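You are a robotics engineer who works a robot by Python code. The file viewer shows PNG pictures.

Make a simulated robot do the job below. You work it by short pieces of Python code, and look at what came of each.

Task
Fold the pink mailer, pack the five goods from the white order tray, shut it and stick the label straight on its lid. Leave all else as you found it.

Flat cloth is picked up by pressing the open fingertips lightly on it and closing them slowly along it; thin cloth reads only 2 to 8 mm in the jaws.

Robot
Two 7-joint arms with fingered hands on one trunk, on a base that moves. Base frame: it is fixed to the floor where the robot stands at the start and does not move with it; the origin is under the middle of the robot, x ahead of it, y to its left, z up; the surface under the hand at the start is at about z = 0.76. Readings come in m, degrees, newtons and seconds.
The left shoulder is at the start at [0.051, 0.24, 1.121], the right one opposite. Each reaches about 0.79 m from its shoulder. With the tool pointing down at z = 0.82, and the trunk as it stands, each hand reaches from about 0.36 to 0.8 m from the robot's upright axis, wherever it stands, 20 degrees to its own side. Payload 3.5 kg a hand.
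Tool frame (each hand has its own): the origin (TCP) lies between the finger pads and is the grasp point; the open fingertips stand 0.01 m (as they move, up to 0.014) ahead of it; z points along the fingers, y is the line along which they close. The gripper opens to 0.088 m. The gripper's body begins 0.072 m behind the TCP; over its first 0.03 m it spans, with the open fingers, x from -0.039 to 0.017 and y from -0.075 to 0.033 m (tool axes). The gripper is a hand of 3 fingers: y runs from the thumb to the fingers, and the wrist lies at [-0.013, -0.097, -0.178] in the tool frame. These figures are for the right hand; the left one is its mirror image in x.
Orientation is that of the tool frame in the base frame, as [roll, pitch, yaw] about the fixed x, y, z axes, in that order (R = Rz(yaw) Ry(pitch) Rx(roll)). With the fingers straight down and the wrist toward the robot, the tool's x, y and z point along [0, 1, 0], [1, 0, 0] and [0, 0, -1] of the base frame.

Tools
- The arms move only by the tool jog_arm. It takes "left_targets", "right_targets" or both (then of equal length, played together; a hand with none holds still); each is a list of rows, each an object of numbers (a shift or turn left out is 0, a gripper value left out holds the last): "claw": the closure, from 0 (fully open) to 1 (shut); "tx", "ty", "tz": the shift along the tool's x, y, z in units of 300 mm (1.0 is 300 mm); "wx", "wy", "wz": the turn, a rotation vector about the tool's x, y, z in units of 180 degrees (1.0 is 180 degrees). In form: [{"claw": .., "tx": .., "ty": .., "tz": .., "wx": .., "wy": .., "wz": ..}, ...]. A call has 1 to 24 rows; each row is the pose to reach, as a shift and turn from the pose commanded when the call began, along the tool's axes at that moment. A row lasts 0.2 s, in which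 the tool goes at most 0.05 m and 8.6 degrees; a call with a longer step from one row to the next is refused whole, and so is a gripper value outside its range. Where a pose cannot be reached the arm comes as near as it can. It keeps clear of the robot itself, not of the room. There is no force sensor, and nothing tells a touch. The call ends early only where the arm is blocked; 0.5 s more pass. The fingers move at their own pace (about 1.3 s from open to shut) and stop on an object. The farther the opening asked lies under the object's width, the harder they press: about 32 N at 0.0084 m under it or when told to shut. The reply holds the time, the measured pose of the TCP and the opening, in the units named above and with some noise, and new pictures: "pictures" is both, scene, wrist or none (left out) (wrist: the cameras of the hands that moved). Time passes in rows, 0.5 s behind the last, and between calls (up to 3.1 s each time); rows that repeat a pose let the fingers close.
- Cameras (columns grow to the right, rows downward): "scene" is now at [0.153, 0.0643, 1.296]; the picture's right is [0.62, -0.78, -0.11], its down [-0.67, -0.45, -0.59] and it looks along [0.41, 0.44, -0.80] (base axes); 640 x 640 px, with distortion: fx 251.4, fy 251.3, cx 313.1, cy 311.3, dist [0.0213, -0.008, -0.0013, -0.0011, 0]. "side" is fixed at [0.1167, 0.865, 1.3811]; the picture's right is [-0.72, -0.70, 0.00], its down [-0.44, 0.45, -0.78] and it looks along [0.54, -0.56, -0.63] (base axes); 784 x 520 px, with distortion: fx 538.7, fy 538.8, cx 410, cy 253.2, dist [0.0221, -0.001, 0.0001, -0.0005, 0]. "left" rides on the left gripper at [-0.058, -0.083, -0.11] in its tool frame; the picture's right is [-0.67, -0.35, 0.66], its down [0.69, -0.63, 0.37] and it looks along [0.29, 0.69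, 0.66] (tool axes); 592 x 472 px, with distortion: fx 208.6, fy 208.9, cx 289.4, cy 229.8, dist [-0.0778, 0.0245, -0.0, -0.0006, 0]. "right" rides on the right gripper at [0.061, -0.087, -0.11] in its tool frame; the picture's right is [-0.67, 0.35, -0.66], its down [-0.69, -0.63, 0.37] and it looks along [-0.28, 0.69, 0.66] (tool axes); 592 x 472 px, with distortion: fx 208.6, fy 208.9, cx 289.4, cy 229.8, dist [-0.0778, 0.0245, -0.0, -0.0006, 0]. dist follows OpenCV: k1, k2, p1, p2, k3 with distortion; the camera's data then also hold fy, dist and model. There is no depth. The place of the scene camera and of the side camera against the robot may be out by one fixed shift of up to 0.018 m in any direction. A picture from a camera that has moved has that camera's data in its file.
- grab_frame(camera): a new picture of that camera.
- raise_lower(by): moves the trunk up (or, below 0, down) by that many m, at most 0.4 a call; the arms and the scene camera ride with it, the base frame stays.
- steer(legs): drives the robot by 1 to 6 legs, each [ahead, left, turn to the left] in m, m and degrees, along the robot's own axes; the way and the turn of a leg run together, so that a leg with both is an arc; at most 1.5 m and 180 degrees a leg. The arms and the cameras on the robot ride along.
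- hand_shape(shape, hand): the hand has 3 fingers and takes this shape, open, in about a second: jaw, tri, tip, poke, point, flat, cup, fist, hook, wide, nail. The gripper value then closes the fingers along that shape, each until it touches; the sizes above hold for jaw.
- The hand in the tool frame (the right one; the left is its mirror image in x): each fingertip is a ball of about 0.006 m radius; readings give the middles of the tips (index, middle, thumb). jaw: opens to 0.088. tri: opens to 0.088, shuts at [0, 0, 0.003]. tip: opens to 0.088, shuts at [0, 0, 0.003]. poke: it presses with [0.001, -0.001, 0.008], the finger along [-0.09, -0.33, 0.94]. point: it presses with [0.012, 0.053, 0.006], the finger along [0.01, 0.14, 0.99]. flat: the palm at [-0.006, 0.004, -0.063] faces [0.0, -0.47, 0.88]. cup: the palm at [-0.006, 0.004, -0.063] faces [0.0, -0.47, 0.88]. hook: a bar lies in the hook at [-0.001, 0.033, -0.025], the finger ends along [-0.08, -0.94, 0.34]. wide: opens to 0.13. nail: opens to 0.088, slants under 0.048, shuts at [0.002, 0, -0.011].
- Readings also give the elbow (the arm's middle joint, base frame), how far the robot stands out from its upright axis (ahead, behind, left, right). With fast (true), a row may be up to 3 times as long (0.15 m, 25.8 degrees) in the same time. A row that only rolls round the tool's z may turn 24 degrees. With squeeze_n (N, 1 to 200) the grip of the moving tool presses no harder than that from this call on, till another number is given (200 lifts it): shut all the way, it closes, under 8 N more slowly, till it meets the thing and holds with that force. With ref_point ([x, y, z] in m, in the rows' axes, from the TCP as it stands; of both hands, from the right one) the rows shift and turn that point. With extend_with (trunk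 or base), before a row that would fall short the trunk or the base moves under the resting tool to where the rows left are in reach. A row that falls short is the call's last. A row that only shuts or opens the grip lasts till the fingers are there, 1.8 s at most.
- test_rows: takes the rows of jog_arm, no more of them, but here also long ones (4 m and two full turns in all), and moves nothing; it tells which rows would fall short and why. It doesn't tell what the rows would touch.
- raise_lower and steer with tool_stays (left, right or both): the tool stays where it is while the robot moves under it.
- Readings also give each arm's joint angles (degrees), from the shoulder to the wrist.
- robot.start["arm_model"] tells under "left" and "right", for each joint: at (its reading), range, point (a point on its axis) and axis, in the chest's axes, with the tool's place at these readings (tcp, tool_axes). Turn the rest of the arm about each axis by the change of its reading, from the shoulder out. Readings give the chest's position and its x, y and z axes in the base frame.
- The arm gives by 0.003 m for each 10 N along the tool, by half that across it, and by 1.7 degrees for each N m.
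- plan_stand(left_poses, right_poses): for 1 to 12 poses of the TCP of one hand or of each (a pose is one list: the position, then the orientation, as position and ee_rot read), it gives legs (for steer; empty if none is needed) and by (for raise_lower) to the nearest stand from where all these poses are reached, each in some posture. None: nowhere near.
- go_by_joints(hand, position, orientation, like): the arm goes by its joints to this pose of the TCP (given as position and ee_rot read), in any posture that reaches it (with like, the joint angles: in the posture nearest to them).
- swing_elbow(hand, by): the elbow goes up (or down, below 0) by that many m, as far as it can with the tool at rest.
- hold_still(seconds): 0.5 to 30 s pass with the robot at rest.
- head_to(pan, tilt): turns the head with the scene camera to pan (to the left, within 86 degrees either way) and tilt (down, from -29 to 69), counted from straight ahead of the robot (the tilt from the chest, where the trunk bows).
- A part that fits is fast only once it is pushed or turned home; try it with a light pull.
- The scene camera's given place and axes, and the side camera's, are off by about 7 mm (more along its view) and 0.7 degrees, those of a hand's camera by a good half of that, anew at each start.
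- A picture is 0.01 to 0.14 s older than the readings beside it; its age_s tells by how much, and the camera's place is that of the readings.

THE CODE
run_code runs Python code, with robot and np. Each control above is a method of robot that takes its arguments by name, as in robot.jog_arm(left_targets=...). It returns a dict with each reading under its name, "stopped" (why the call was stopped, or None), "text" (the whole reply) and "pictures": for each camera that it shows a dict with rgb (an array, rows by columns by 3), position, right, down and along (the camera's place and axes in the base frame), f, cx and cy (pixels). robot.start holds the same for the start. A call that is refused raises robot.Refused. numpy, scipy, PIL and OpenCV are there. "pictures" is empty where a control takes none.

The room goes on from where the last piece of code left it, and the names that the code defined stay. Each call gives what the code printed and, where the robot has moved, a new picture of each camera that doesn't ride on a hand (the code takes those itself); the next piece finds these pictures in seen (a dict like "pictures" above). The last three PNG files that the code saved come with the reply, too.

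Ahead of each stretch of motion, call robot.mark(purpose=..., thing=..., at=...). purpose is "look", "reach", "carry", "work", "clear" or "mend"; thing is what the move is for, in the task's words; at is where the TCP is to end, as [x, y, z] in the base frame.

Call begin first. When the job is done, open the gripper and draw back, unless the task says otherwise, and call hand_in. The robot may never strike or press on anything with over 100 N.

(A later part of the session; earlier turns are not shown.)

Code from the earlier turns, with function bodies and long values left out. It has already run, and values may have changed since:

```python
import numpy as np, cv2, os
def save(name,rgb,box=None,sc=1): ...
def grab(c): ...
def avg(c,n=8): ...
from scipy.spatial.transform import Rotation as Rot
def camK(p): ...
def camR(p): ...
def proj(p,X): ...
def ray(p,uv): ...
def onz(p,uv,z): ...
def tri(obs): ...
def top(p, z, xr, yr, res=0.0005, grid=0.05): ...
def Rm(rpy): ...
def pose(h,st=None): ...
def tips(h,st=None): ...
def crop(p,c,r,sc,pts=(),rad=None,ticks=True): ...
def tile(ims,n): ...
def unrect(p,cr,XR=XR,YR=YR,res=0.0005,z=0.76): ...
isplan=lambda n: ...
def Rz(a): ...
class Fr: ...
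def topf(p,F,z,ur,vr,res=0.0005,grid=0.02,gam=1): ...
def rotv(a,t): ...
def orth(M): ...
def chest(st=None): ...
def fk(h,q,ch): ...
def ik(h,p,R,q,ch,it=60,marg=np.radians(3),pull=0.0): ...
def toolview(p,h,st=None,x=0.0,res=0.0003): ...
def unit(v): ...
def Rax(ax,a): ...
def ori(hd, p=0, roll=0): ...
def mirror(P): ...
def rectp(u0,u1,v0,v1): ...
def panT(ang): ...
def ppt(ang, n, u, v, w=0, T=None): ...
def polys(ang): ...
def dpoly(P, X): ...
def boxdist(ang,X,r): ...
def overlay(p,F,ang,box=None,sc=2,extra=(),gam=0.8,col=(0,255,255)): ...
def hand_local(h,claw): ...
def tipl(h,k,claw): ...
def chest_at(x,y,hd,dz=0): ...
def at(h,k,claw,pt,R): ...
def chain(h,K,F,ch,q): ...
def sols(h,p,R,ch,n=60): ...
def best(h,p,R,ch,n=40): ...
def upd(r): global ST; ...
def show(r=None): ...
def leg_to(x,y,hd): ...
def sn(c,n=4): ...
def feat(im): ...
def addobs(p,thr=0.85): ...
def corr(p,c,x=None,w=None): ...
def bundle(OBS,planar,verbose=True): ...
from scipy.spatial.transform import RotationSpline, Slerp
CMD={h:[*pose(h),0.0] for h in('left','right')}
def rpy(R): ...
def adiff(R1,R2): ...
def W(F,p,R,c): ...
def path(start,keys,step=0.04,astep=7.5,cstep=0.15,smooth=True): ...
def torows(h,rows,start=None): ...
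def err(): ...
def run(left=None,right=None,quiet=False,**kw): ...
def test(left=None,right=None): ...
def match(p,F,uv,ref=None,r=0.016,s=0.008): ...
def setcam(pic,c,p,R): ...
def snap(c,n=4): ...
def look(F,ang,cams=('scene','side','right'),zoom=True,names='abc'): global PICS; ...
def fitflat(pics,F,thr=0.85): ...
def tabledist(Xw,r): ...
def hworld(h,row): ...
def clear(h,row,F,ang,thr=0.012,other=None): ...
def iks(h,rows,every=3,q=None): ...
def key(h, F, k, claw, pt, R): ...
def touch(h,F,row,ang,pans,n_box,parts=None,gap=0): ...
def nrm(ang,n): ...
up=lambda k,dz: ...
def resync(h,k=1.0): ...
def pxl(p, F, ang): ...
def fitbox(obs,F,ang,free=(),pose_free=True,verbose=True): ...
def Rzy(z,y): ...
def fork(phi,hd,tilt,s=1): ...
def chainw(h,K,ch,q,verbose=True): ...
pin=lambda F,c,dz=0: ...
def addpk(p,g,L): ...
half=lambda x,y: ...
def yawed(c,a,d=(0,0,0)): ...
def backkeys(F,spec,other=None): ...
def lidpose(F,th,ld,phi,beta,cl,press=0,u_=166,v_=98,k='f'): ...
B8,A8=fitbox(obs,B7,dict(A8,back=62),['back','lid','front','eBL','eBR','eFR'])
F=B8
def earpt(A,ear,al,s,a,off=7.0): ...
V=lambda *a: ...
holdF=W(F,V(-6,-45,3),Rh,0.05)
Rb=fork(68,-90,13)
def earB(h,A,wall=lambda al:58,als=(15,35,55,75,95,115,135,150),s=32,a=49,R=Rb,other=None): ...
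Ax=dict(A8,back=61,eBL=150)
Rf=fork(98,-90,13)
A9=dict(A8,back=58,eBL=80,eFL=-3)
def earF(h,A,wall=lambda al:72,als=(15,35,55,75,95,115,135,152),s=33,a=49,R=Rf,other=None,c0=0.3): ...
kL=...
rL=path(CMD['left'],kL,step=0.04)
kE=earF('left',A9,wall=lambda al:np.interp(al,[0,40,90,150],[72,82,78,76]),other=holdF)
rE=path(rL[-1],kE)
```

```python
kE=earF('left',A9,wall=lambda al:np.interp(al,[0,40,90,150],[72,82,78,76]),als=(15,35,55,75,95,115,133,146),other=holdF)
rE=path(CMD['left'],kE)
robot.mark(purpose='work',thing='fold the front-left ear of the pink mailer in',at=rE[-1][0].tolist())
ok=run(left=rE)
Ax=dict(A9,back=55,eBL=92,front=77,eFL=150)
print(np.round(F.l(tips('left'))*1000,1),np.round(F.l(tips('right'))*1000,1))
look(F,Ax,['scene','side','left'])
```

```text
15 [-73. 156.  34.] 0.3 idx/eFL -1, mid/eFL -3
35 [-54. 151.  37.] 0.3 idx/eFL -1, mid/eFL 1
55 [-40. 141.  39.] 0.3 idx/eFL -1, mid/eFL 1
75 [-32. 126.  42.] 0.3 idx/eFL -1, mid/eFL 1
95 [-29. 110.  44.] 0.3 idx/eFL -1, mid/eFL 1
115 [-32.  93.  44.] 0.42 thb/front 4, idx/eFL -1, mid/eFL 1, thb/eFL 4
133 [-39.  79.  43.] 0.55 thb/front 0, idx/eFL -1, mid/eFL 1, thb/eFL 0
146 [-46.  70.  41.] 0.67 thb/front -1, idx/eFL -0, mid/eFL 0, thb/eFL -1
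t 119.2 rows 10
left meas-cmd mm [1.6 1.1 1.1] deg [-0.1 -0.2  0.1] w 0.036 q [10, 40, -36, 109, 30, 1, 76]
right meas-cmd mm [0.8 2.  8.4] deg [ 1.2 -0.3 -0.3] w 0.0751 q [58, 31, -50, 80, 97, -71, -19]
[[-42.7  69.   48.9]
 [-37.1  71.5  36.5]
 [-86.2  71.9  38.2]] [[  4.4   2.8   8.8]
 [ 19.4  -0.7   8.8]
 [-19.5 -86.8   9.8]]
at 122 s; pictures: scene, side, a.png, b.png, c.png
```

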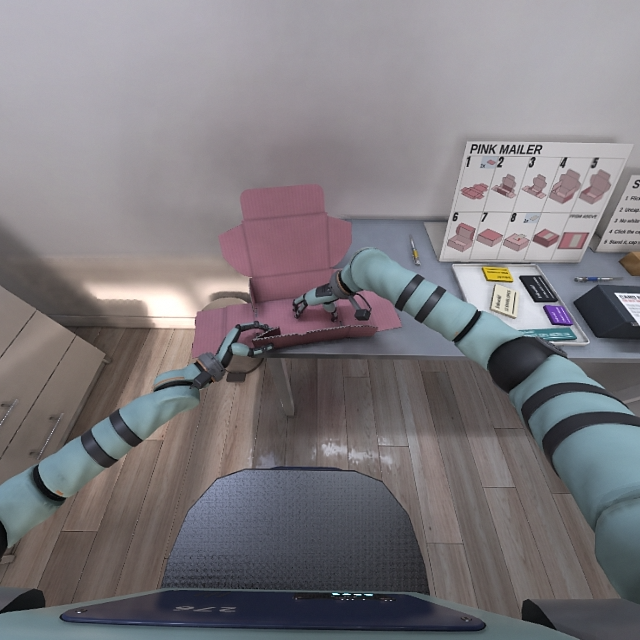

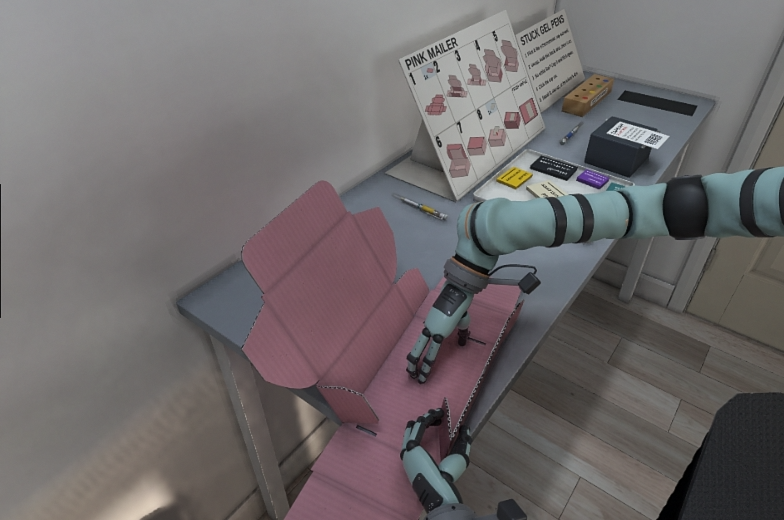

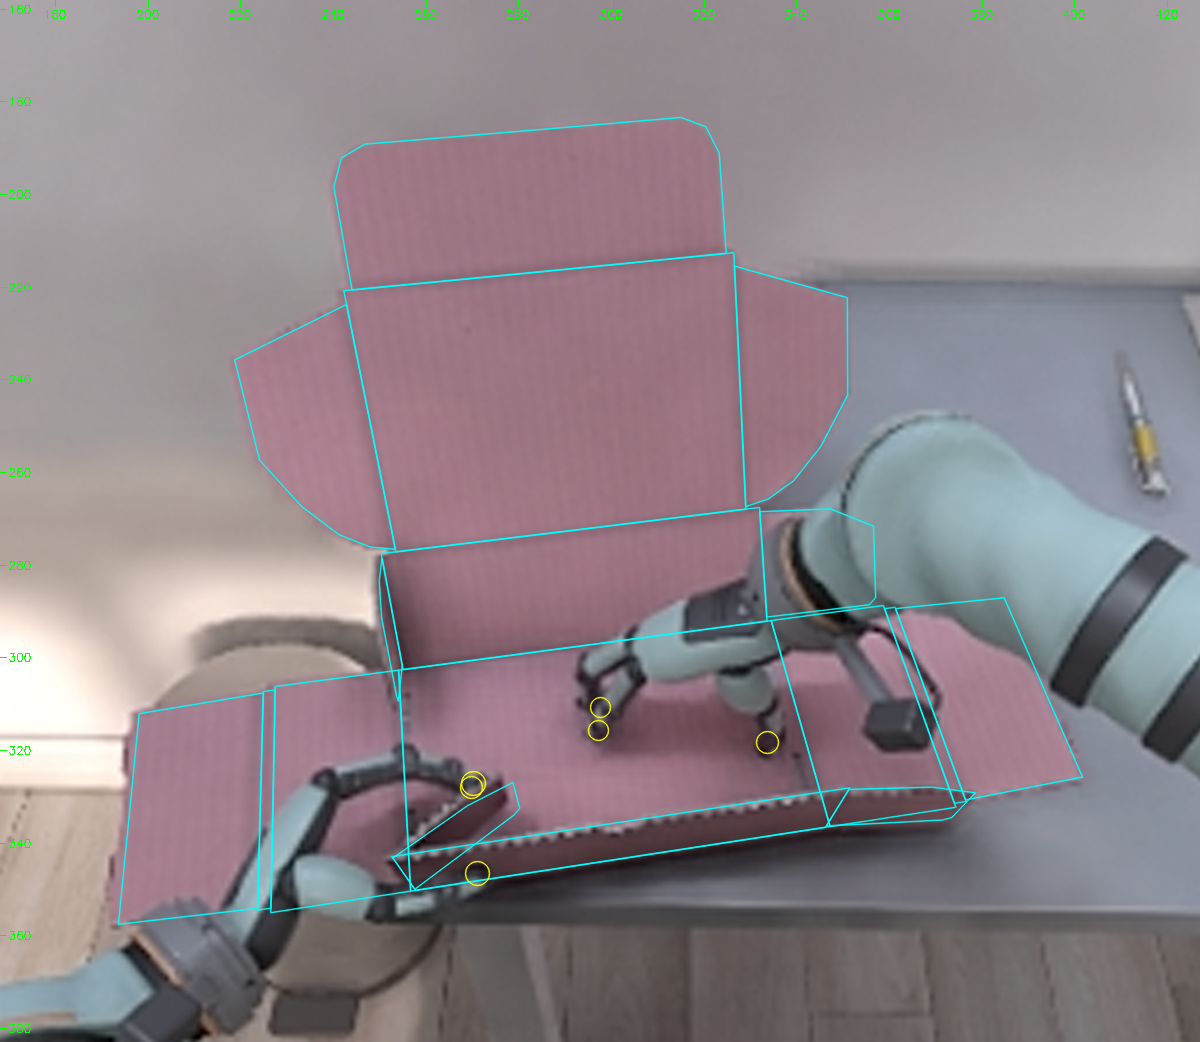

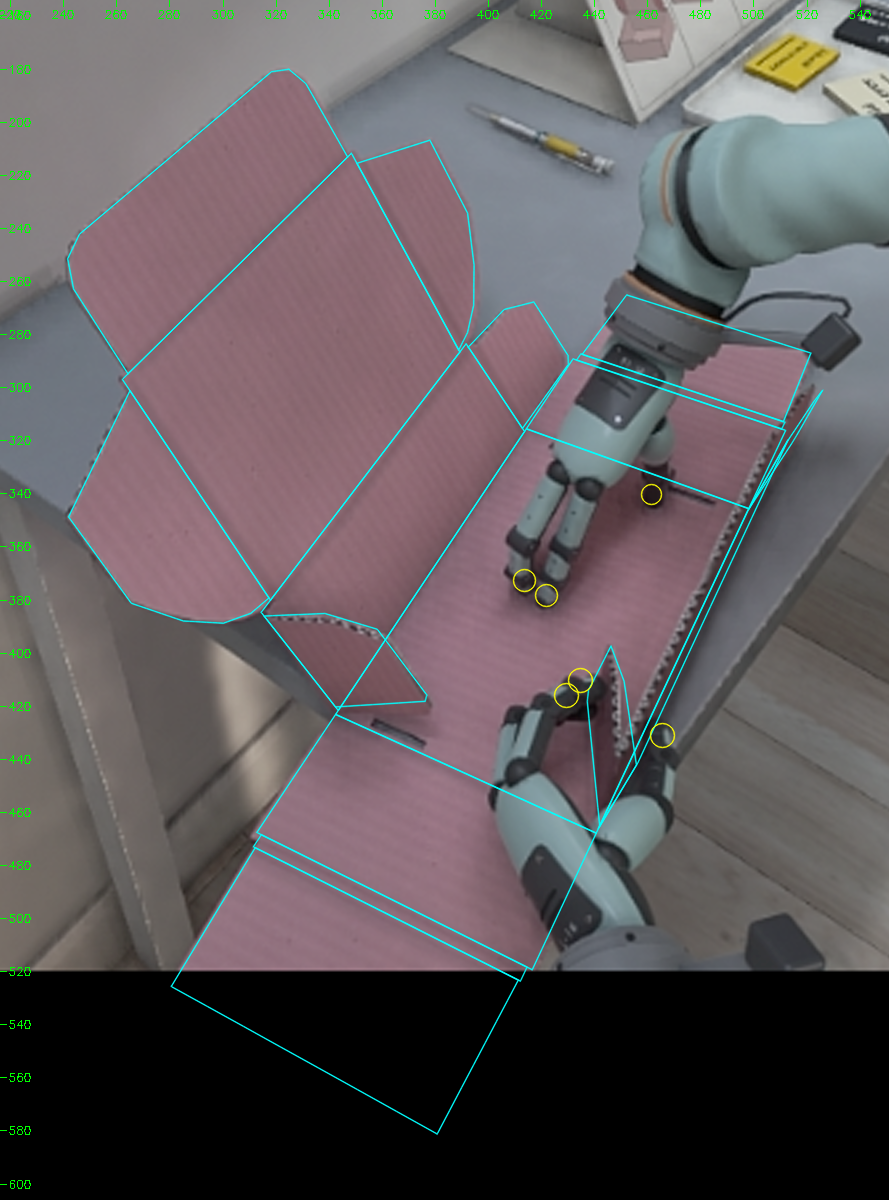

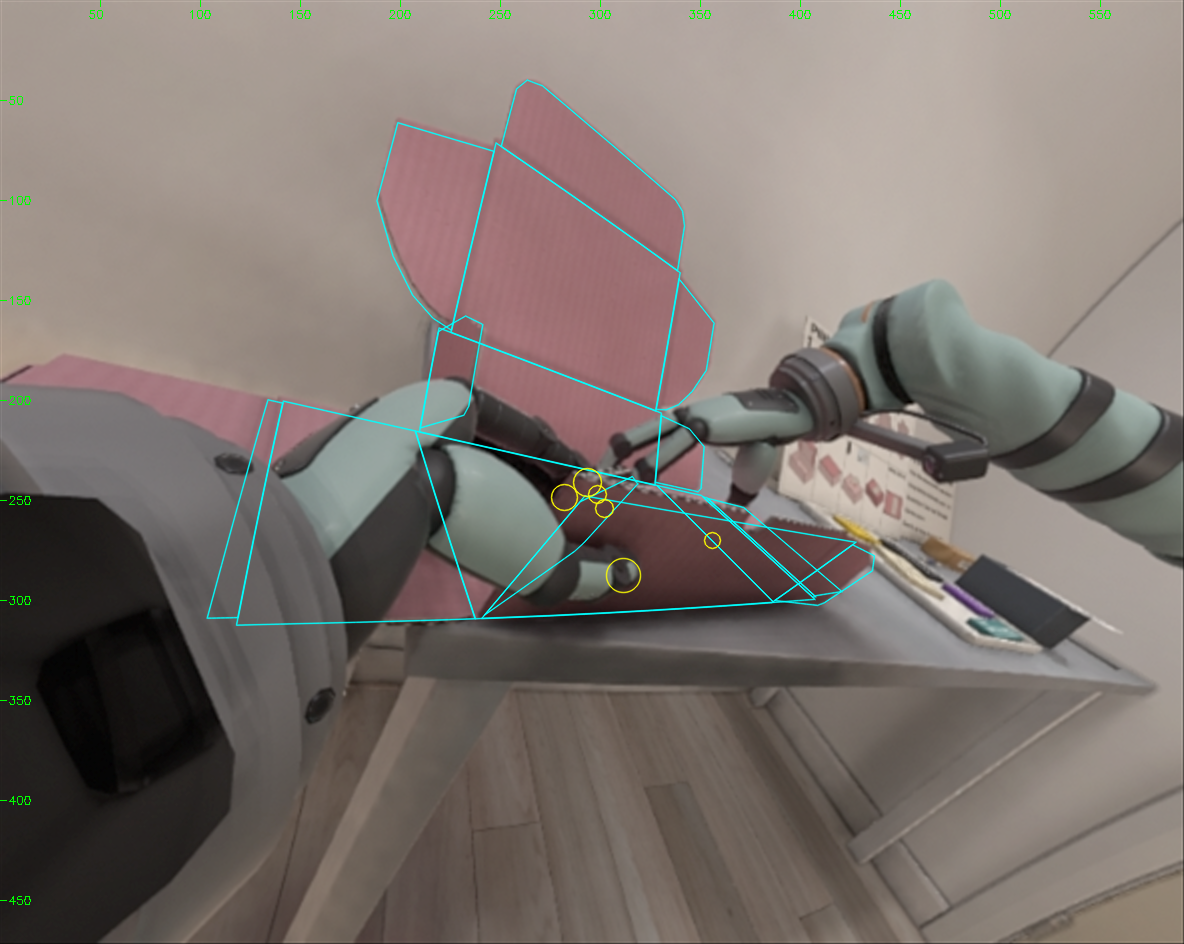

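```python
A10=dict(A9,back=55,eBL=90,front=72,eFL=82)
def sang(A,t1,g,sd='L'):
    return dict(A,**{'s'+sd:t1,'t'+sd:(g-t1)*0.52,'i'+sd:(g-t1)*0.48})
def flappt(A,d=48,u=0,sd='L',off=7.0): return ppt(A,'i'+sd,u,(185+d)*(1 if sd=='L' else -1),-off)
def wallpt(A,s=35,u=0,sd='L',off=7.0): return ppt(A,'s'+sd,u,(109.5+s)*(1 if sd=='L' else -1),-off)
def slerpR(R0,R1,t): return Slerp([0,1],Rot.from_matrix([R0,R1]))([t]).as_matrix()[0]
u0=-2
R1=fork(98,-90,12);R2=ori(-90,66)
k1=[key('left',F,'f',0.45,V(-34,88,44),Rf)+(0.02,),key('left',F,'f',0.3,V(-26,125,46),Rf)+(0.03,),key('left',F,'f',0.3,V(-15,200,40),R1),key('left',F,'f',0.3,V(u0,274,14),R1),
    key('left',F,'f',0.3,V(u0,274,-18),R1)+(0.03,),key('left',F,'f',0.3,V(u0,236,-21),R1)+(0.03,)]
r1=path(CMD['left'],k1)
for i,r in enumerate(r1): print('L',i,np.round(F.l(r[0])*1000),round(r[2],2),clear('left',r,F,A10,0.010))
k2=[]
for t,(t1,g) in zip([0.1,0.3,0.55,0.8,1.0],[(8,12),(22,34),(38,58),(52,80),(64,102)]):
    a=sang(A10,t1,g);R=slerpR(R1,R2,t);k=key('left',F,'f',0.3 if t<0.5 else 0.2,flappt(a,48,u0),R)
    k=touch('left',F,k,a,['iL'],nrm(a,'iL'))
    k2.append(k);print(t1,g,np.round(flappt(a)*1000),np.round(F.l(k[0]+k[1]@tipl('left','f',k[2]))*1000),np.round(F.l(k[0]+k[1]@tipl('left','t',k[2]))*1000),clear('left',k,F,a,0.010))
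r2=path(r1[-1],k2,step=0.025)
def rollkey(h,A,t1,g,d,s,u,sd='L'):
    a=sang(A,t1,g,sd);pf=flappt(a,d,u,sd);pt=wallpt(a,s,u,sd);D=pf-pt;L=np.linalg.norm(D)*1000
    c=float(np.clip((99.5-L)/86.5,0,1));sg=1 if sd=='L' else -1
    p=np.degrees(np.arctan2(D[2],-sg*D[1]))+1.0
    R=ori(-90*sg,p);k=key(h,F,'t',c,pt,R)
    print((t1,g),'p %.0f c %.2f'%(p,c),np.round(pf*1000),np.round(pt*1000),clear(h,k,F,a,0.004))
    return k
k3=[rollkey('left',A10,*x,u0) for x in [(78,122,46,42),(88,145,46,44),(91,170,46,46),(91,195,46,46),(91,220,45,42),(90,245,44,34),(90,262,43,29),(90,270,42,27)]]
r3=path(r2[-1],k3,step=0.02)
print(len(r1),len(r2),len(r3))
q=iks('left',r1+r2+r3,3)
```

```text
L 0 [-65.  83.  42.] 0.52 thb/front -2, idx/eFL -8, mid/eFL -7, thb/eFL -2
L 1 [-63. 104.  43.] 0.37 thb/front 4, idx/eFL -7, mid/eFL -8, thb/eFL 4
L 2 [-61. 137.  44.] 0.3 
L 3 [-56. 177.  41.] 0.3 
L 4 [-49. 218.  35.] 0.3 
L 5 [-41. 264.  23.] 0.3 
L 6 [-38. 277.   1.] 0.3 
L 7 [-38. 275. -21.] 0.3 
L 8 [-38. 239. -23.] 0.3 idx/iL 2
8 12 [  0. 233.  15.] [ -2. 235.   6.] [-73. 241. -12.] idx/iL -0
22 34 [  0. 223.  51.] [ -2. 226.  47.] [-65. 239.  11.] idx/iL -0
38 58 [  0. 200.  85.] [ -2. 202.  84.] [-53. 225.  24.] idx/iL -0, mid/iL 5
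52 80 [  0. 170. 107.] [ -2. 170. 107.] [-27. 201.  35.] idx/iL -0, mid/iL 0
64 102 [  0. 137. 118.] [ -2. 138. 118.] [ -4. 172.  43.] idx/iL 1, mid/iL -0
(78, 122) p 76 c 0.23 [ -2. 104. 118.] [ -2. 125.  41.] thb/sL 0, idx/iL 0, mid/iL -0
(88, 145) p 57 c 0.27 [ -2.  75. 108.] [ -2. 118.  45.] thb/sL 0, idx/iL 0, mid/iL 0
(91, 170) p 38 c 0.34 [-2. 60. 90.] [ -2. 116.  47.] thb/sL 0, idx/iL 0, mid/iL 0
(91, 195) p 21 c 0.42 [-2. 57. 69.] [ -2. 116.  47.] thb/sL 0, idx/iL 0, mid/iL 0
(91, 220) p 7 c 0.54 [-2. 63. 49.] [ -2. 116.  43.] thb/sL 0, thb/tL 2, idx/iL 0, mid/iL 0
(90, 245) p -0 c 0.71 [-2. 78. 34.] [ -2. 116.  35.] thb/eFL 3, thb/sL 0, thb/tL 2, idx/iL 0, mid/iL 0
(90, 262) p -2 c 0.84 [-2. 90. 28.] [ -2. 116.  30.] thb/eFL 2, thb/sL 0, thb/tL 3, idx/iL -0, mid/iL 0
(90, 270) p -0 c 0.91 [-2. 96. 28.] [ -2. 116.  28.] thb/eFL 1, thb/sL 0, idx/iL -0, mid/iL 0
9 12 14
  ik 0 0.0 [10, 42, -36, 109, 31, 3, 77]
  ik 3 0.0 [10, 60, -40, 106, 30, 22, 80]
  ik 6 0.0 [13, 66, -48, 87, 18, 48, 86]
  ik 9 0.0 [15, 61, -48, 86, 15, 47, 80]
  ik 12 0.0 [17, 61, -45, 85, 5, 57, 68]
  ik 15 0.0 [22, 59, -43, 82, -6, 66, 56]
  ik 18 0.0 [29, 55, -44, 77, -18, 75, 44]
  ik 21 0.0 [36, 47, -44, 70, -26, 82, 33]
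  ik 24 0.0 [39, 49, -47, 77, -26, 67, 43]
  ik 27 0.1 [50, 58, -60, 89, -32, 44, 67]
  ik 30 0.1 [74, 62, -85, 95, -46, 30, 97]
  ik 33 0.0 [94, 55, -109, 95, -58, 27, 121]
  ik 34 0.0 [92, 57, -108, 95, -57, 27, 118]
at 122 s; pictures: none, as the robot has not moved
```

```python
R2=ori(-90,71)
k1=[key('left',F,'f',0.45,V(-34,88,44),Rf)+(0.02,),key('left',F,'f',0.3,V(-26,125,46),Rf)+(0.03,),key('left',F,'f',0.3,V(-15,200,40),R1),key('left',F,'f',0.3,V(u0,272,20),R1),
    key('left',F,'f',0.3,V(u0,274,-20),R1)+(0.03,),key('left',F,'f',0.3,V(u0,234,-26),R1)+(0.03,)]
r1=path(CMD['left'],k1)
print([clear('left',r,F,A10,0.008) for r in r1[2:]])
k2=[]
for t,(t1,g) in zip([0.1,0.3,0.55,0.8,1.0],[(8,12),(22,34),(38,58),(52,80),(64,102)]):
    a=sang(A10,t1,g);R=slerpR(R1,R2,t);k=key('left',F,'f',0.3 if t<0.5 else 0.23,flappt(a,48,u0),R)
    k2.append(touch('left',F,k,a,['iL'],nrm(a,'iL')))
r2=path(r1[-1],k2,step=0.025)
r3=path(r2[-1],k3,step=0.02)
t=test(left=r1+r2+r3)
if 'every row' in t['text']:
    robot.mark(purpose='reach',thing='left side wall of the pink mailer',at=r1[-1][0].tolist())
    ok=run(left=r1)
    print(np.round(F.l(tips('left'))*1000,1),np.round(F.l(tips('right'))*1000,1))
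    look(F,A10,['scene','side','left'])
```

```text
['idx/eFL 3, mid/eFL 6', '', '', '', '', '', '', 'idx/iL 6']
every row is in reach
left fingertips at the last pose, as now bent (base frame): [[0.396, 0.578, 0.788], [0.409, 0.583, 0.789], [0.39, 0.613, 0.789]]
t 126.3 rows 10
left meas-cmd mm [0.4 1.5 0.3] deg [-0.  -0.2 -0.1] w 0.0645 q [14, 58, -48, 84, 16, 43, 85]
right meas-cmd mm [0.3 4.4 7.1] deg [ 1.1 -0.3 -0.3] w 0.0761 q [58, 30, -50, 80, 97, -71, -19]
[[ -2.3 234.  -19.4]
 [ -0.5 235.  -33.4]
 [-75.6 236.5 -34.4]] [[  4.7   5.2   7.5]
 [ 18.5   1.3   8.1]
 [-18.4 -83.4   7.1]]
at 129 s; pictures: scene, side, a.png, b.png, c.png
```

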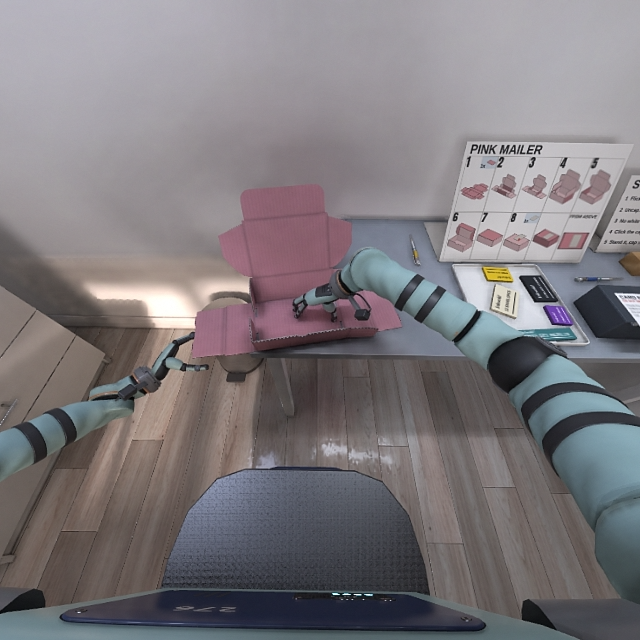

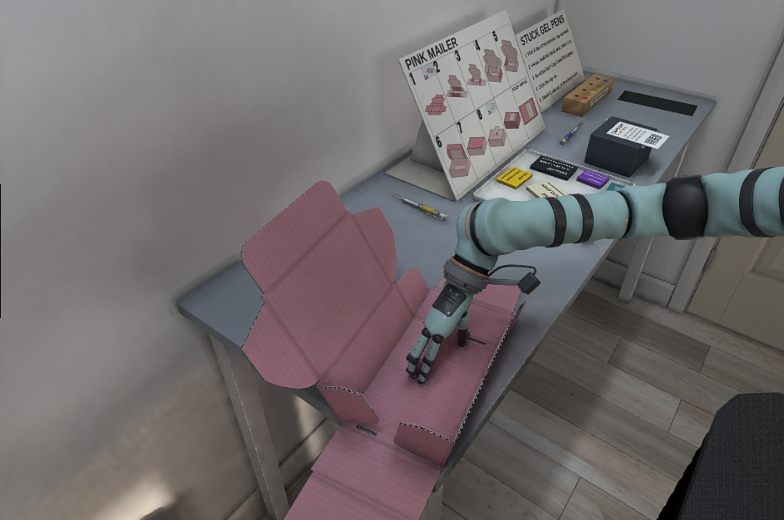

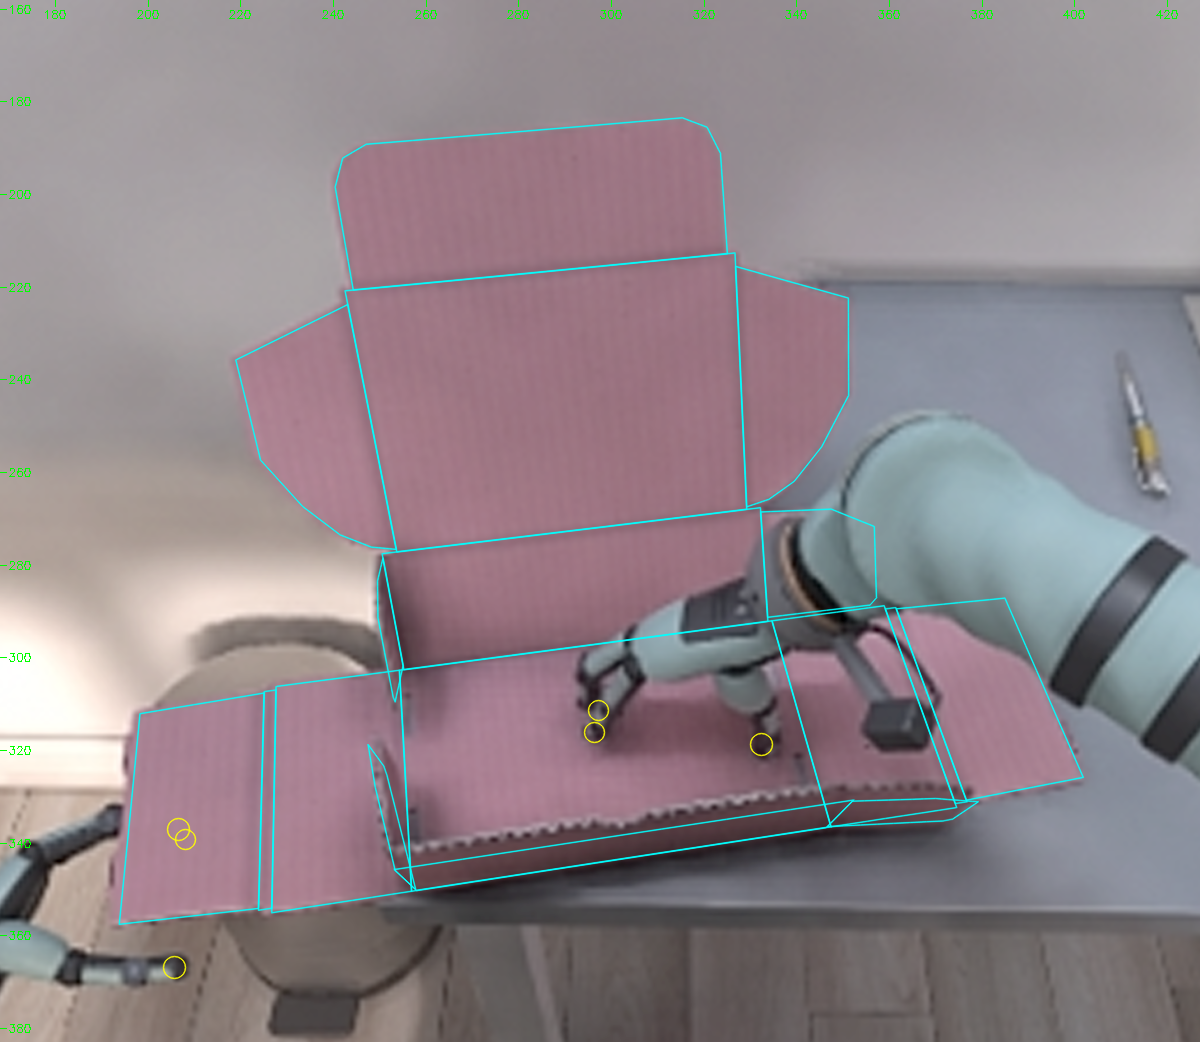

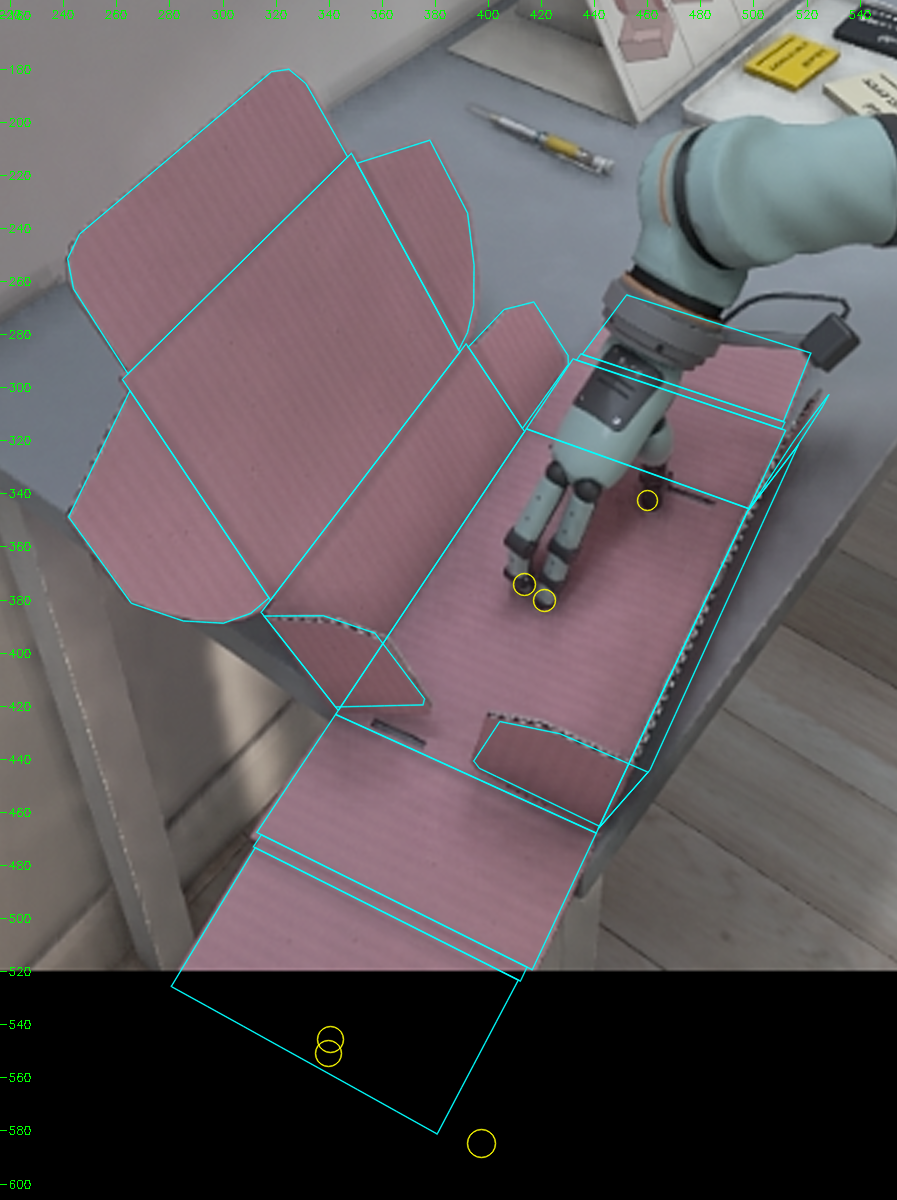

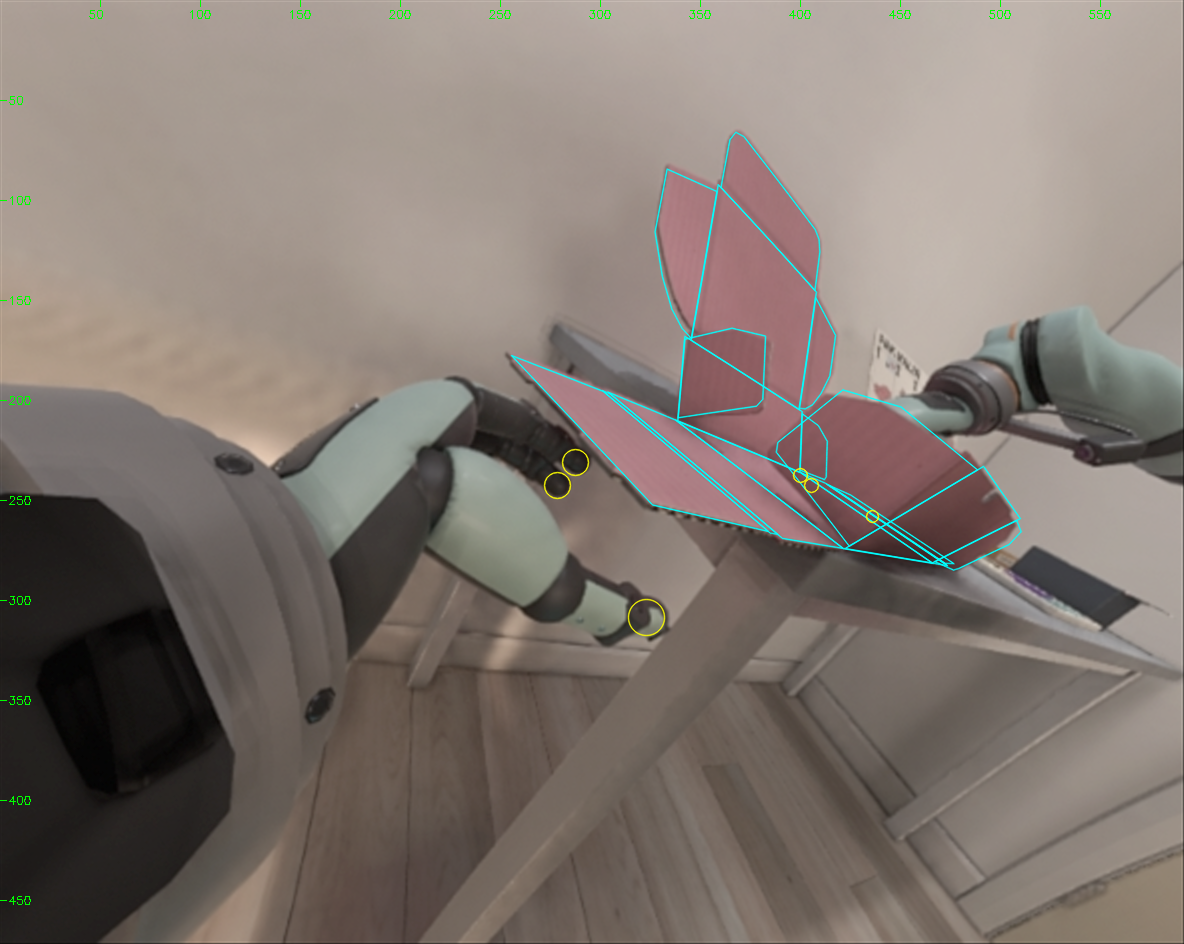

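```python
A10.update(front=82,eFL=87,eBL=91)
r2=path(CMD['left'],k2,step=0.025)
robot.mark(purpose='work',thing='raise the left side wall of the pink mailer',at=r2[-1][0].tolist())
ok=run(left=r2,squeeze_n=200)
print(np.round(F.l(tips('left'))*1000,1),np.round(F.l(tips('right'))*1000,1))
look(F,sang(A10,64,102),['scene','side','left'])
```

```text
t 131.3 rows 11
left meas-cmd mm [1.2 1.5 0. ] deg [-0.  -0.3 -0. ] w 0.0672 q [34, 48, -42, 70, -28, 84, 34]
right meas-cmd mm [0.7 2.9 8.5] deg [ 1.1 -0.3 -0.3] w 0.075 q [58, 31, -50, 80, 97, -71, -19]
[[ -7.6 138.3 118.2]
 [  6.6 137.7 117.2]
 [ -2.2 165.1  43. ]] [[  4.6   3.7   8.9]
 [ 18.6   0.7   9.7]
 [-19.5 -83.8   9.4]]
at 134 s; pictures: scene, side, a.png, b.png, c.png
```

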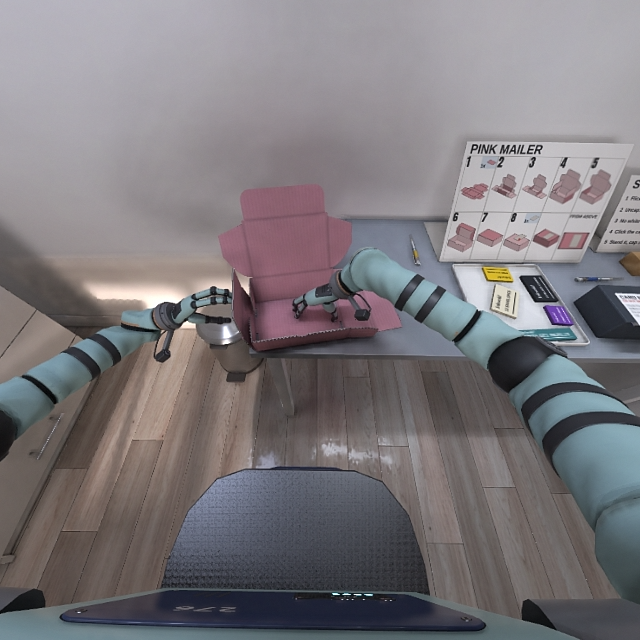

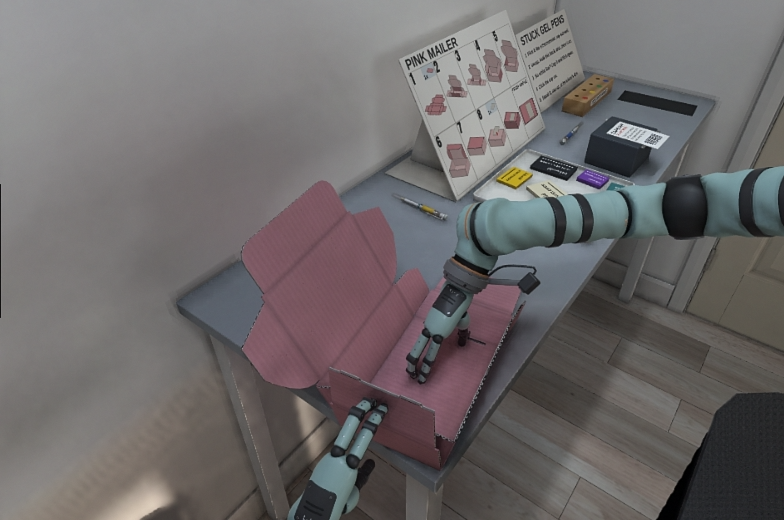

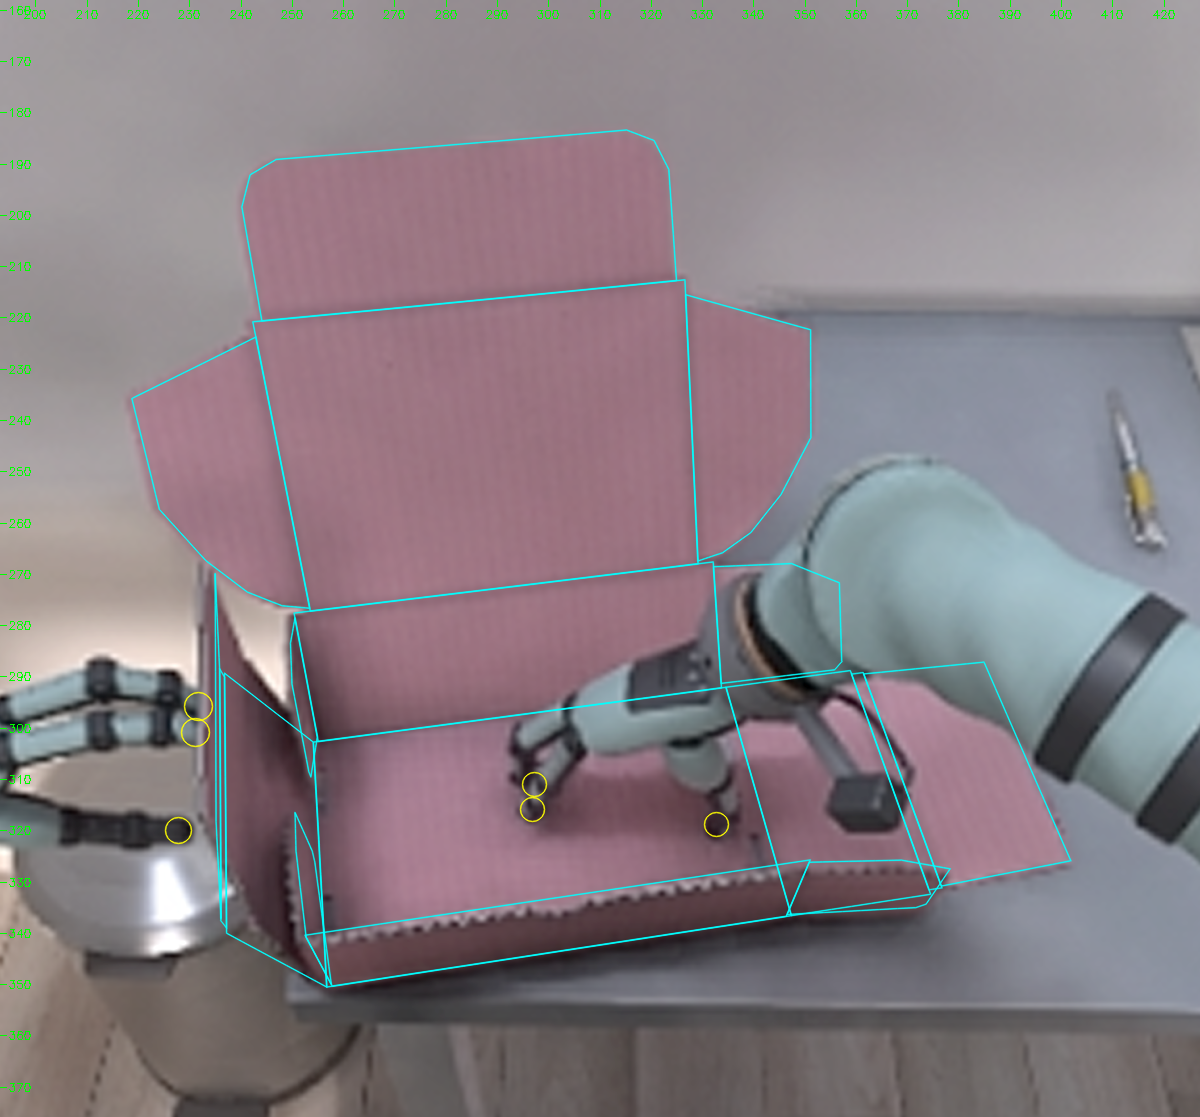

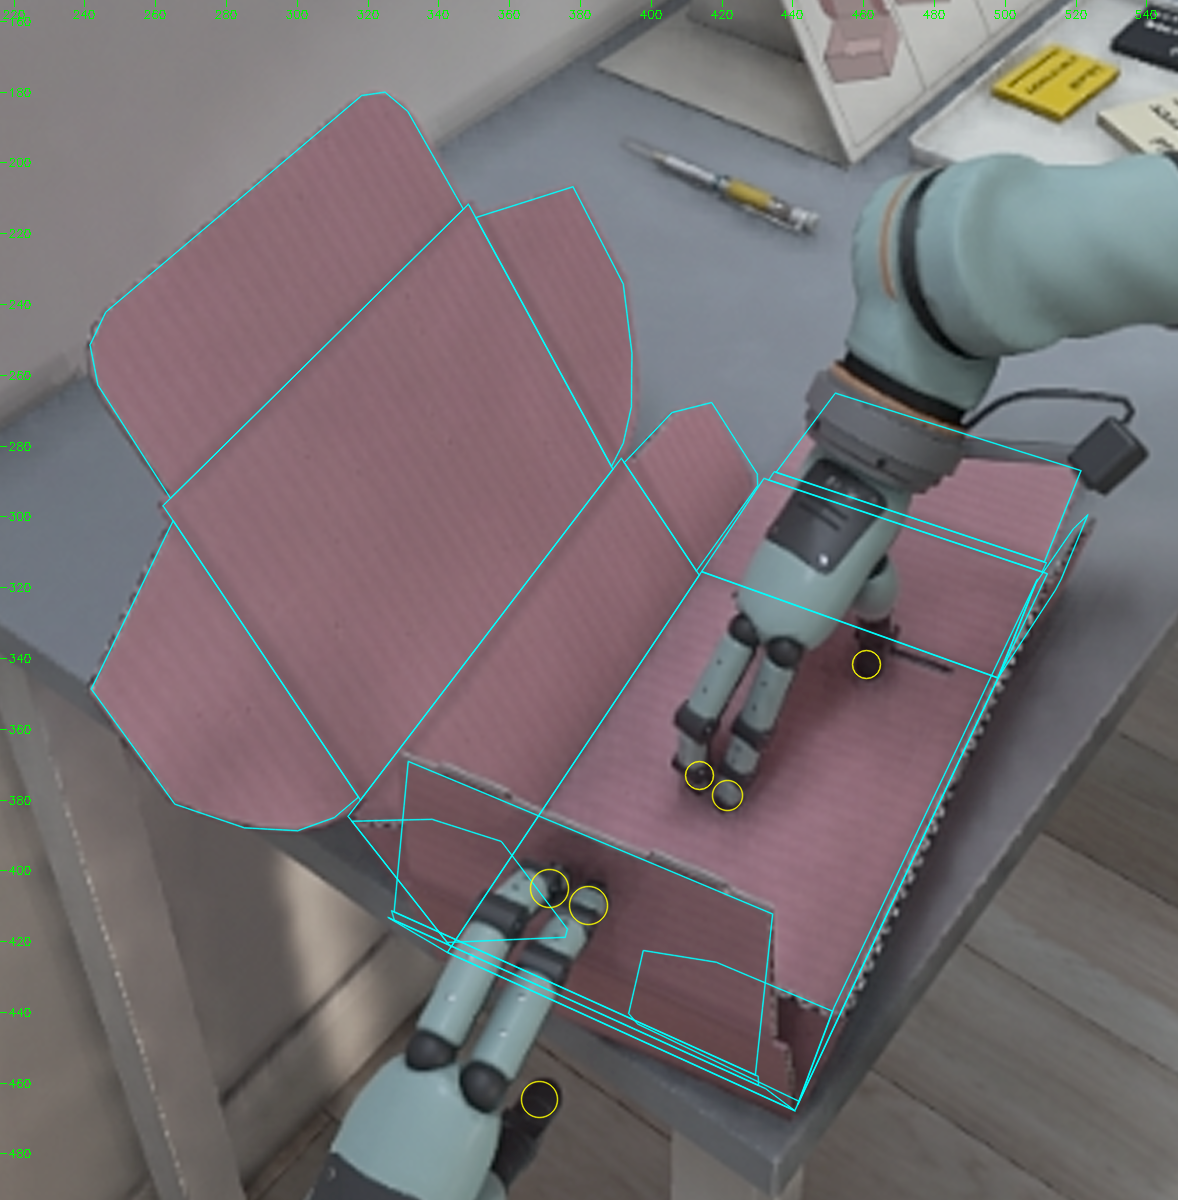

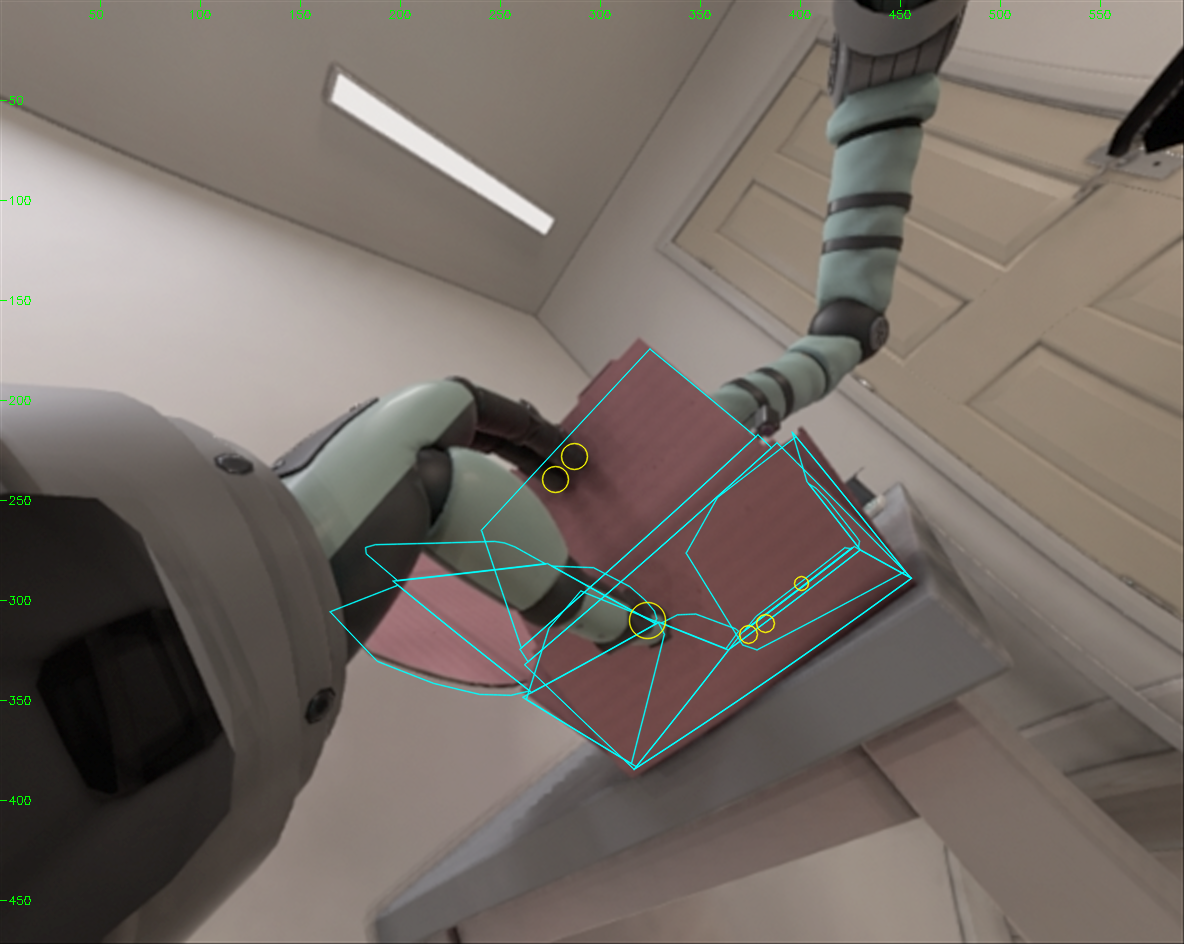

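```python
def rollkey(h,A,t1,g,d,s,u,sd='L',pmax=72,quiet=False):
    a=sang(A,t1,g,sd);pf=flappt(a,d,u,sd);pt=wallpt(a,s,u,sd);D=pf-pt;L=np.linalg.norm(D)*1000
    c=float(np.clip((99.5-L)/86.5,0,1));sg=1 if sd=='L' else -1
    p=min(pmax,np.degrees(np.arctan2(D[2],-sg*D[1]))+1.0)
    R=ori(-90*sg,p);k=key(h,F,'f',c,pf,R)
    if not quiet: print((t1,g),'p %.0f c %.2f'%(p,c),np.round(pf*1000),np.round(pt*1000),clear(h,k,F,a,0.004))
    return k
k3=[rollkey('left',A10,*x,u0) for x in [(79,121,46,42),(88,145,46,44),(91,170,46,46)]]
r3=path(CMD['left'],k3,step=0.018)
robot.mark(purpose='work',thing='roll the left inner flap of the pink mailer over the ears',at=r3[-1][0].tolist())
ok=run(left=r3)
print(np.round(F.l(tips('left'))*1000,1),np.round(F.l(tips('right'))*1000,1))
look(F,sang(A10,91,170),['scene','side','left'])
```

```text
(79, 121) p 72 c 0.23 [ -2. 104. 118.] [ -2. 124.  41.] idx/iL 0, mid/iL -0
(88, 145) p 57 c 0.27 [ -2.  75. 108.] [ -2. 118.  45.] thb/eFL 3, thb/sL -0, idx/iL 0, mid/iL -0
(91, 170) p 38 c 0.34 [-2. 60. 90.] [ -2. 116.  47.] thb/eFL 1, thb/sL -0, idx/iL 0, mid/iL -0
t 135.5 rows 7
left meas-cmd mm [1.  1.  2.1] deg [-0.1 -0.2  0.2] w 0.0421 q [50, 59, -59, 91, -35, 42, 71]
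right meas-cmd mm [0.6 2.9 8.1] deg [ 1.1 -0.3 -0.3] w 0.0731 q [58, 31, -50, 80, 97, -71, -19]
[[ -8.   66.6  87.6]
 [  6.1  63.4  88.2]
 [ -3.  107.4  56.1]] [[  4.5   3.7   8.5]
 [ 18.5   0.7   9.3]
 [-18.6 -84.2   9.4]]
at 138 s; pictures: scene, side, a.png, b.png, c.png
```

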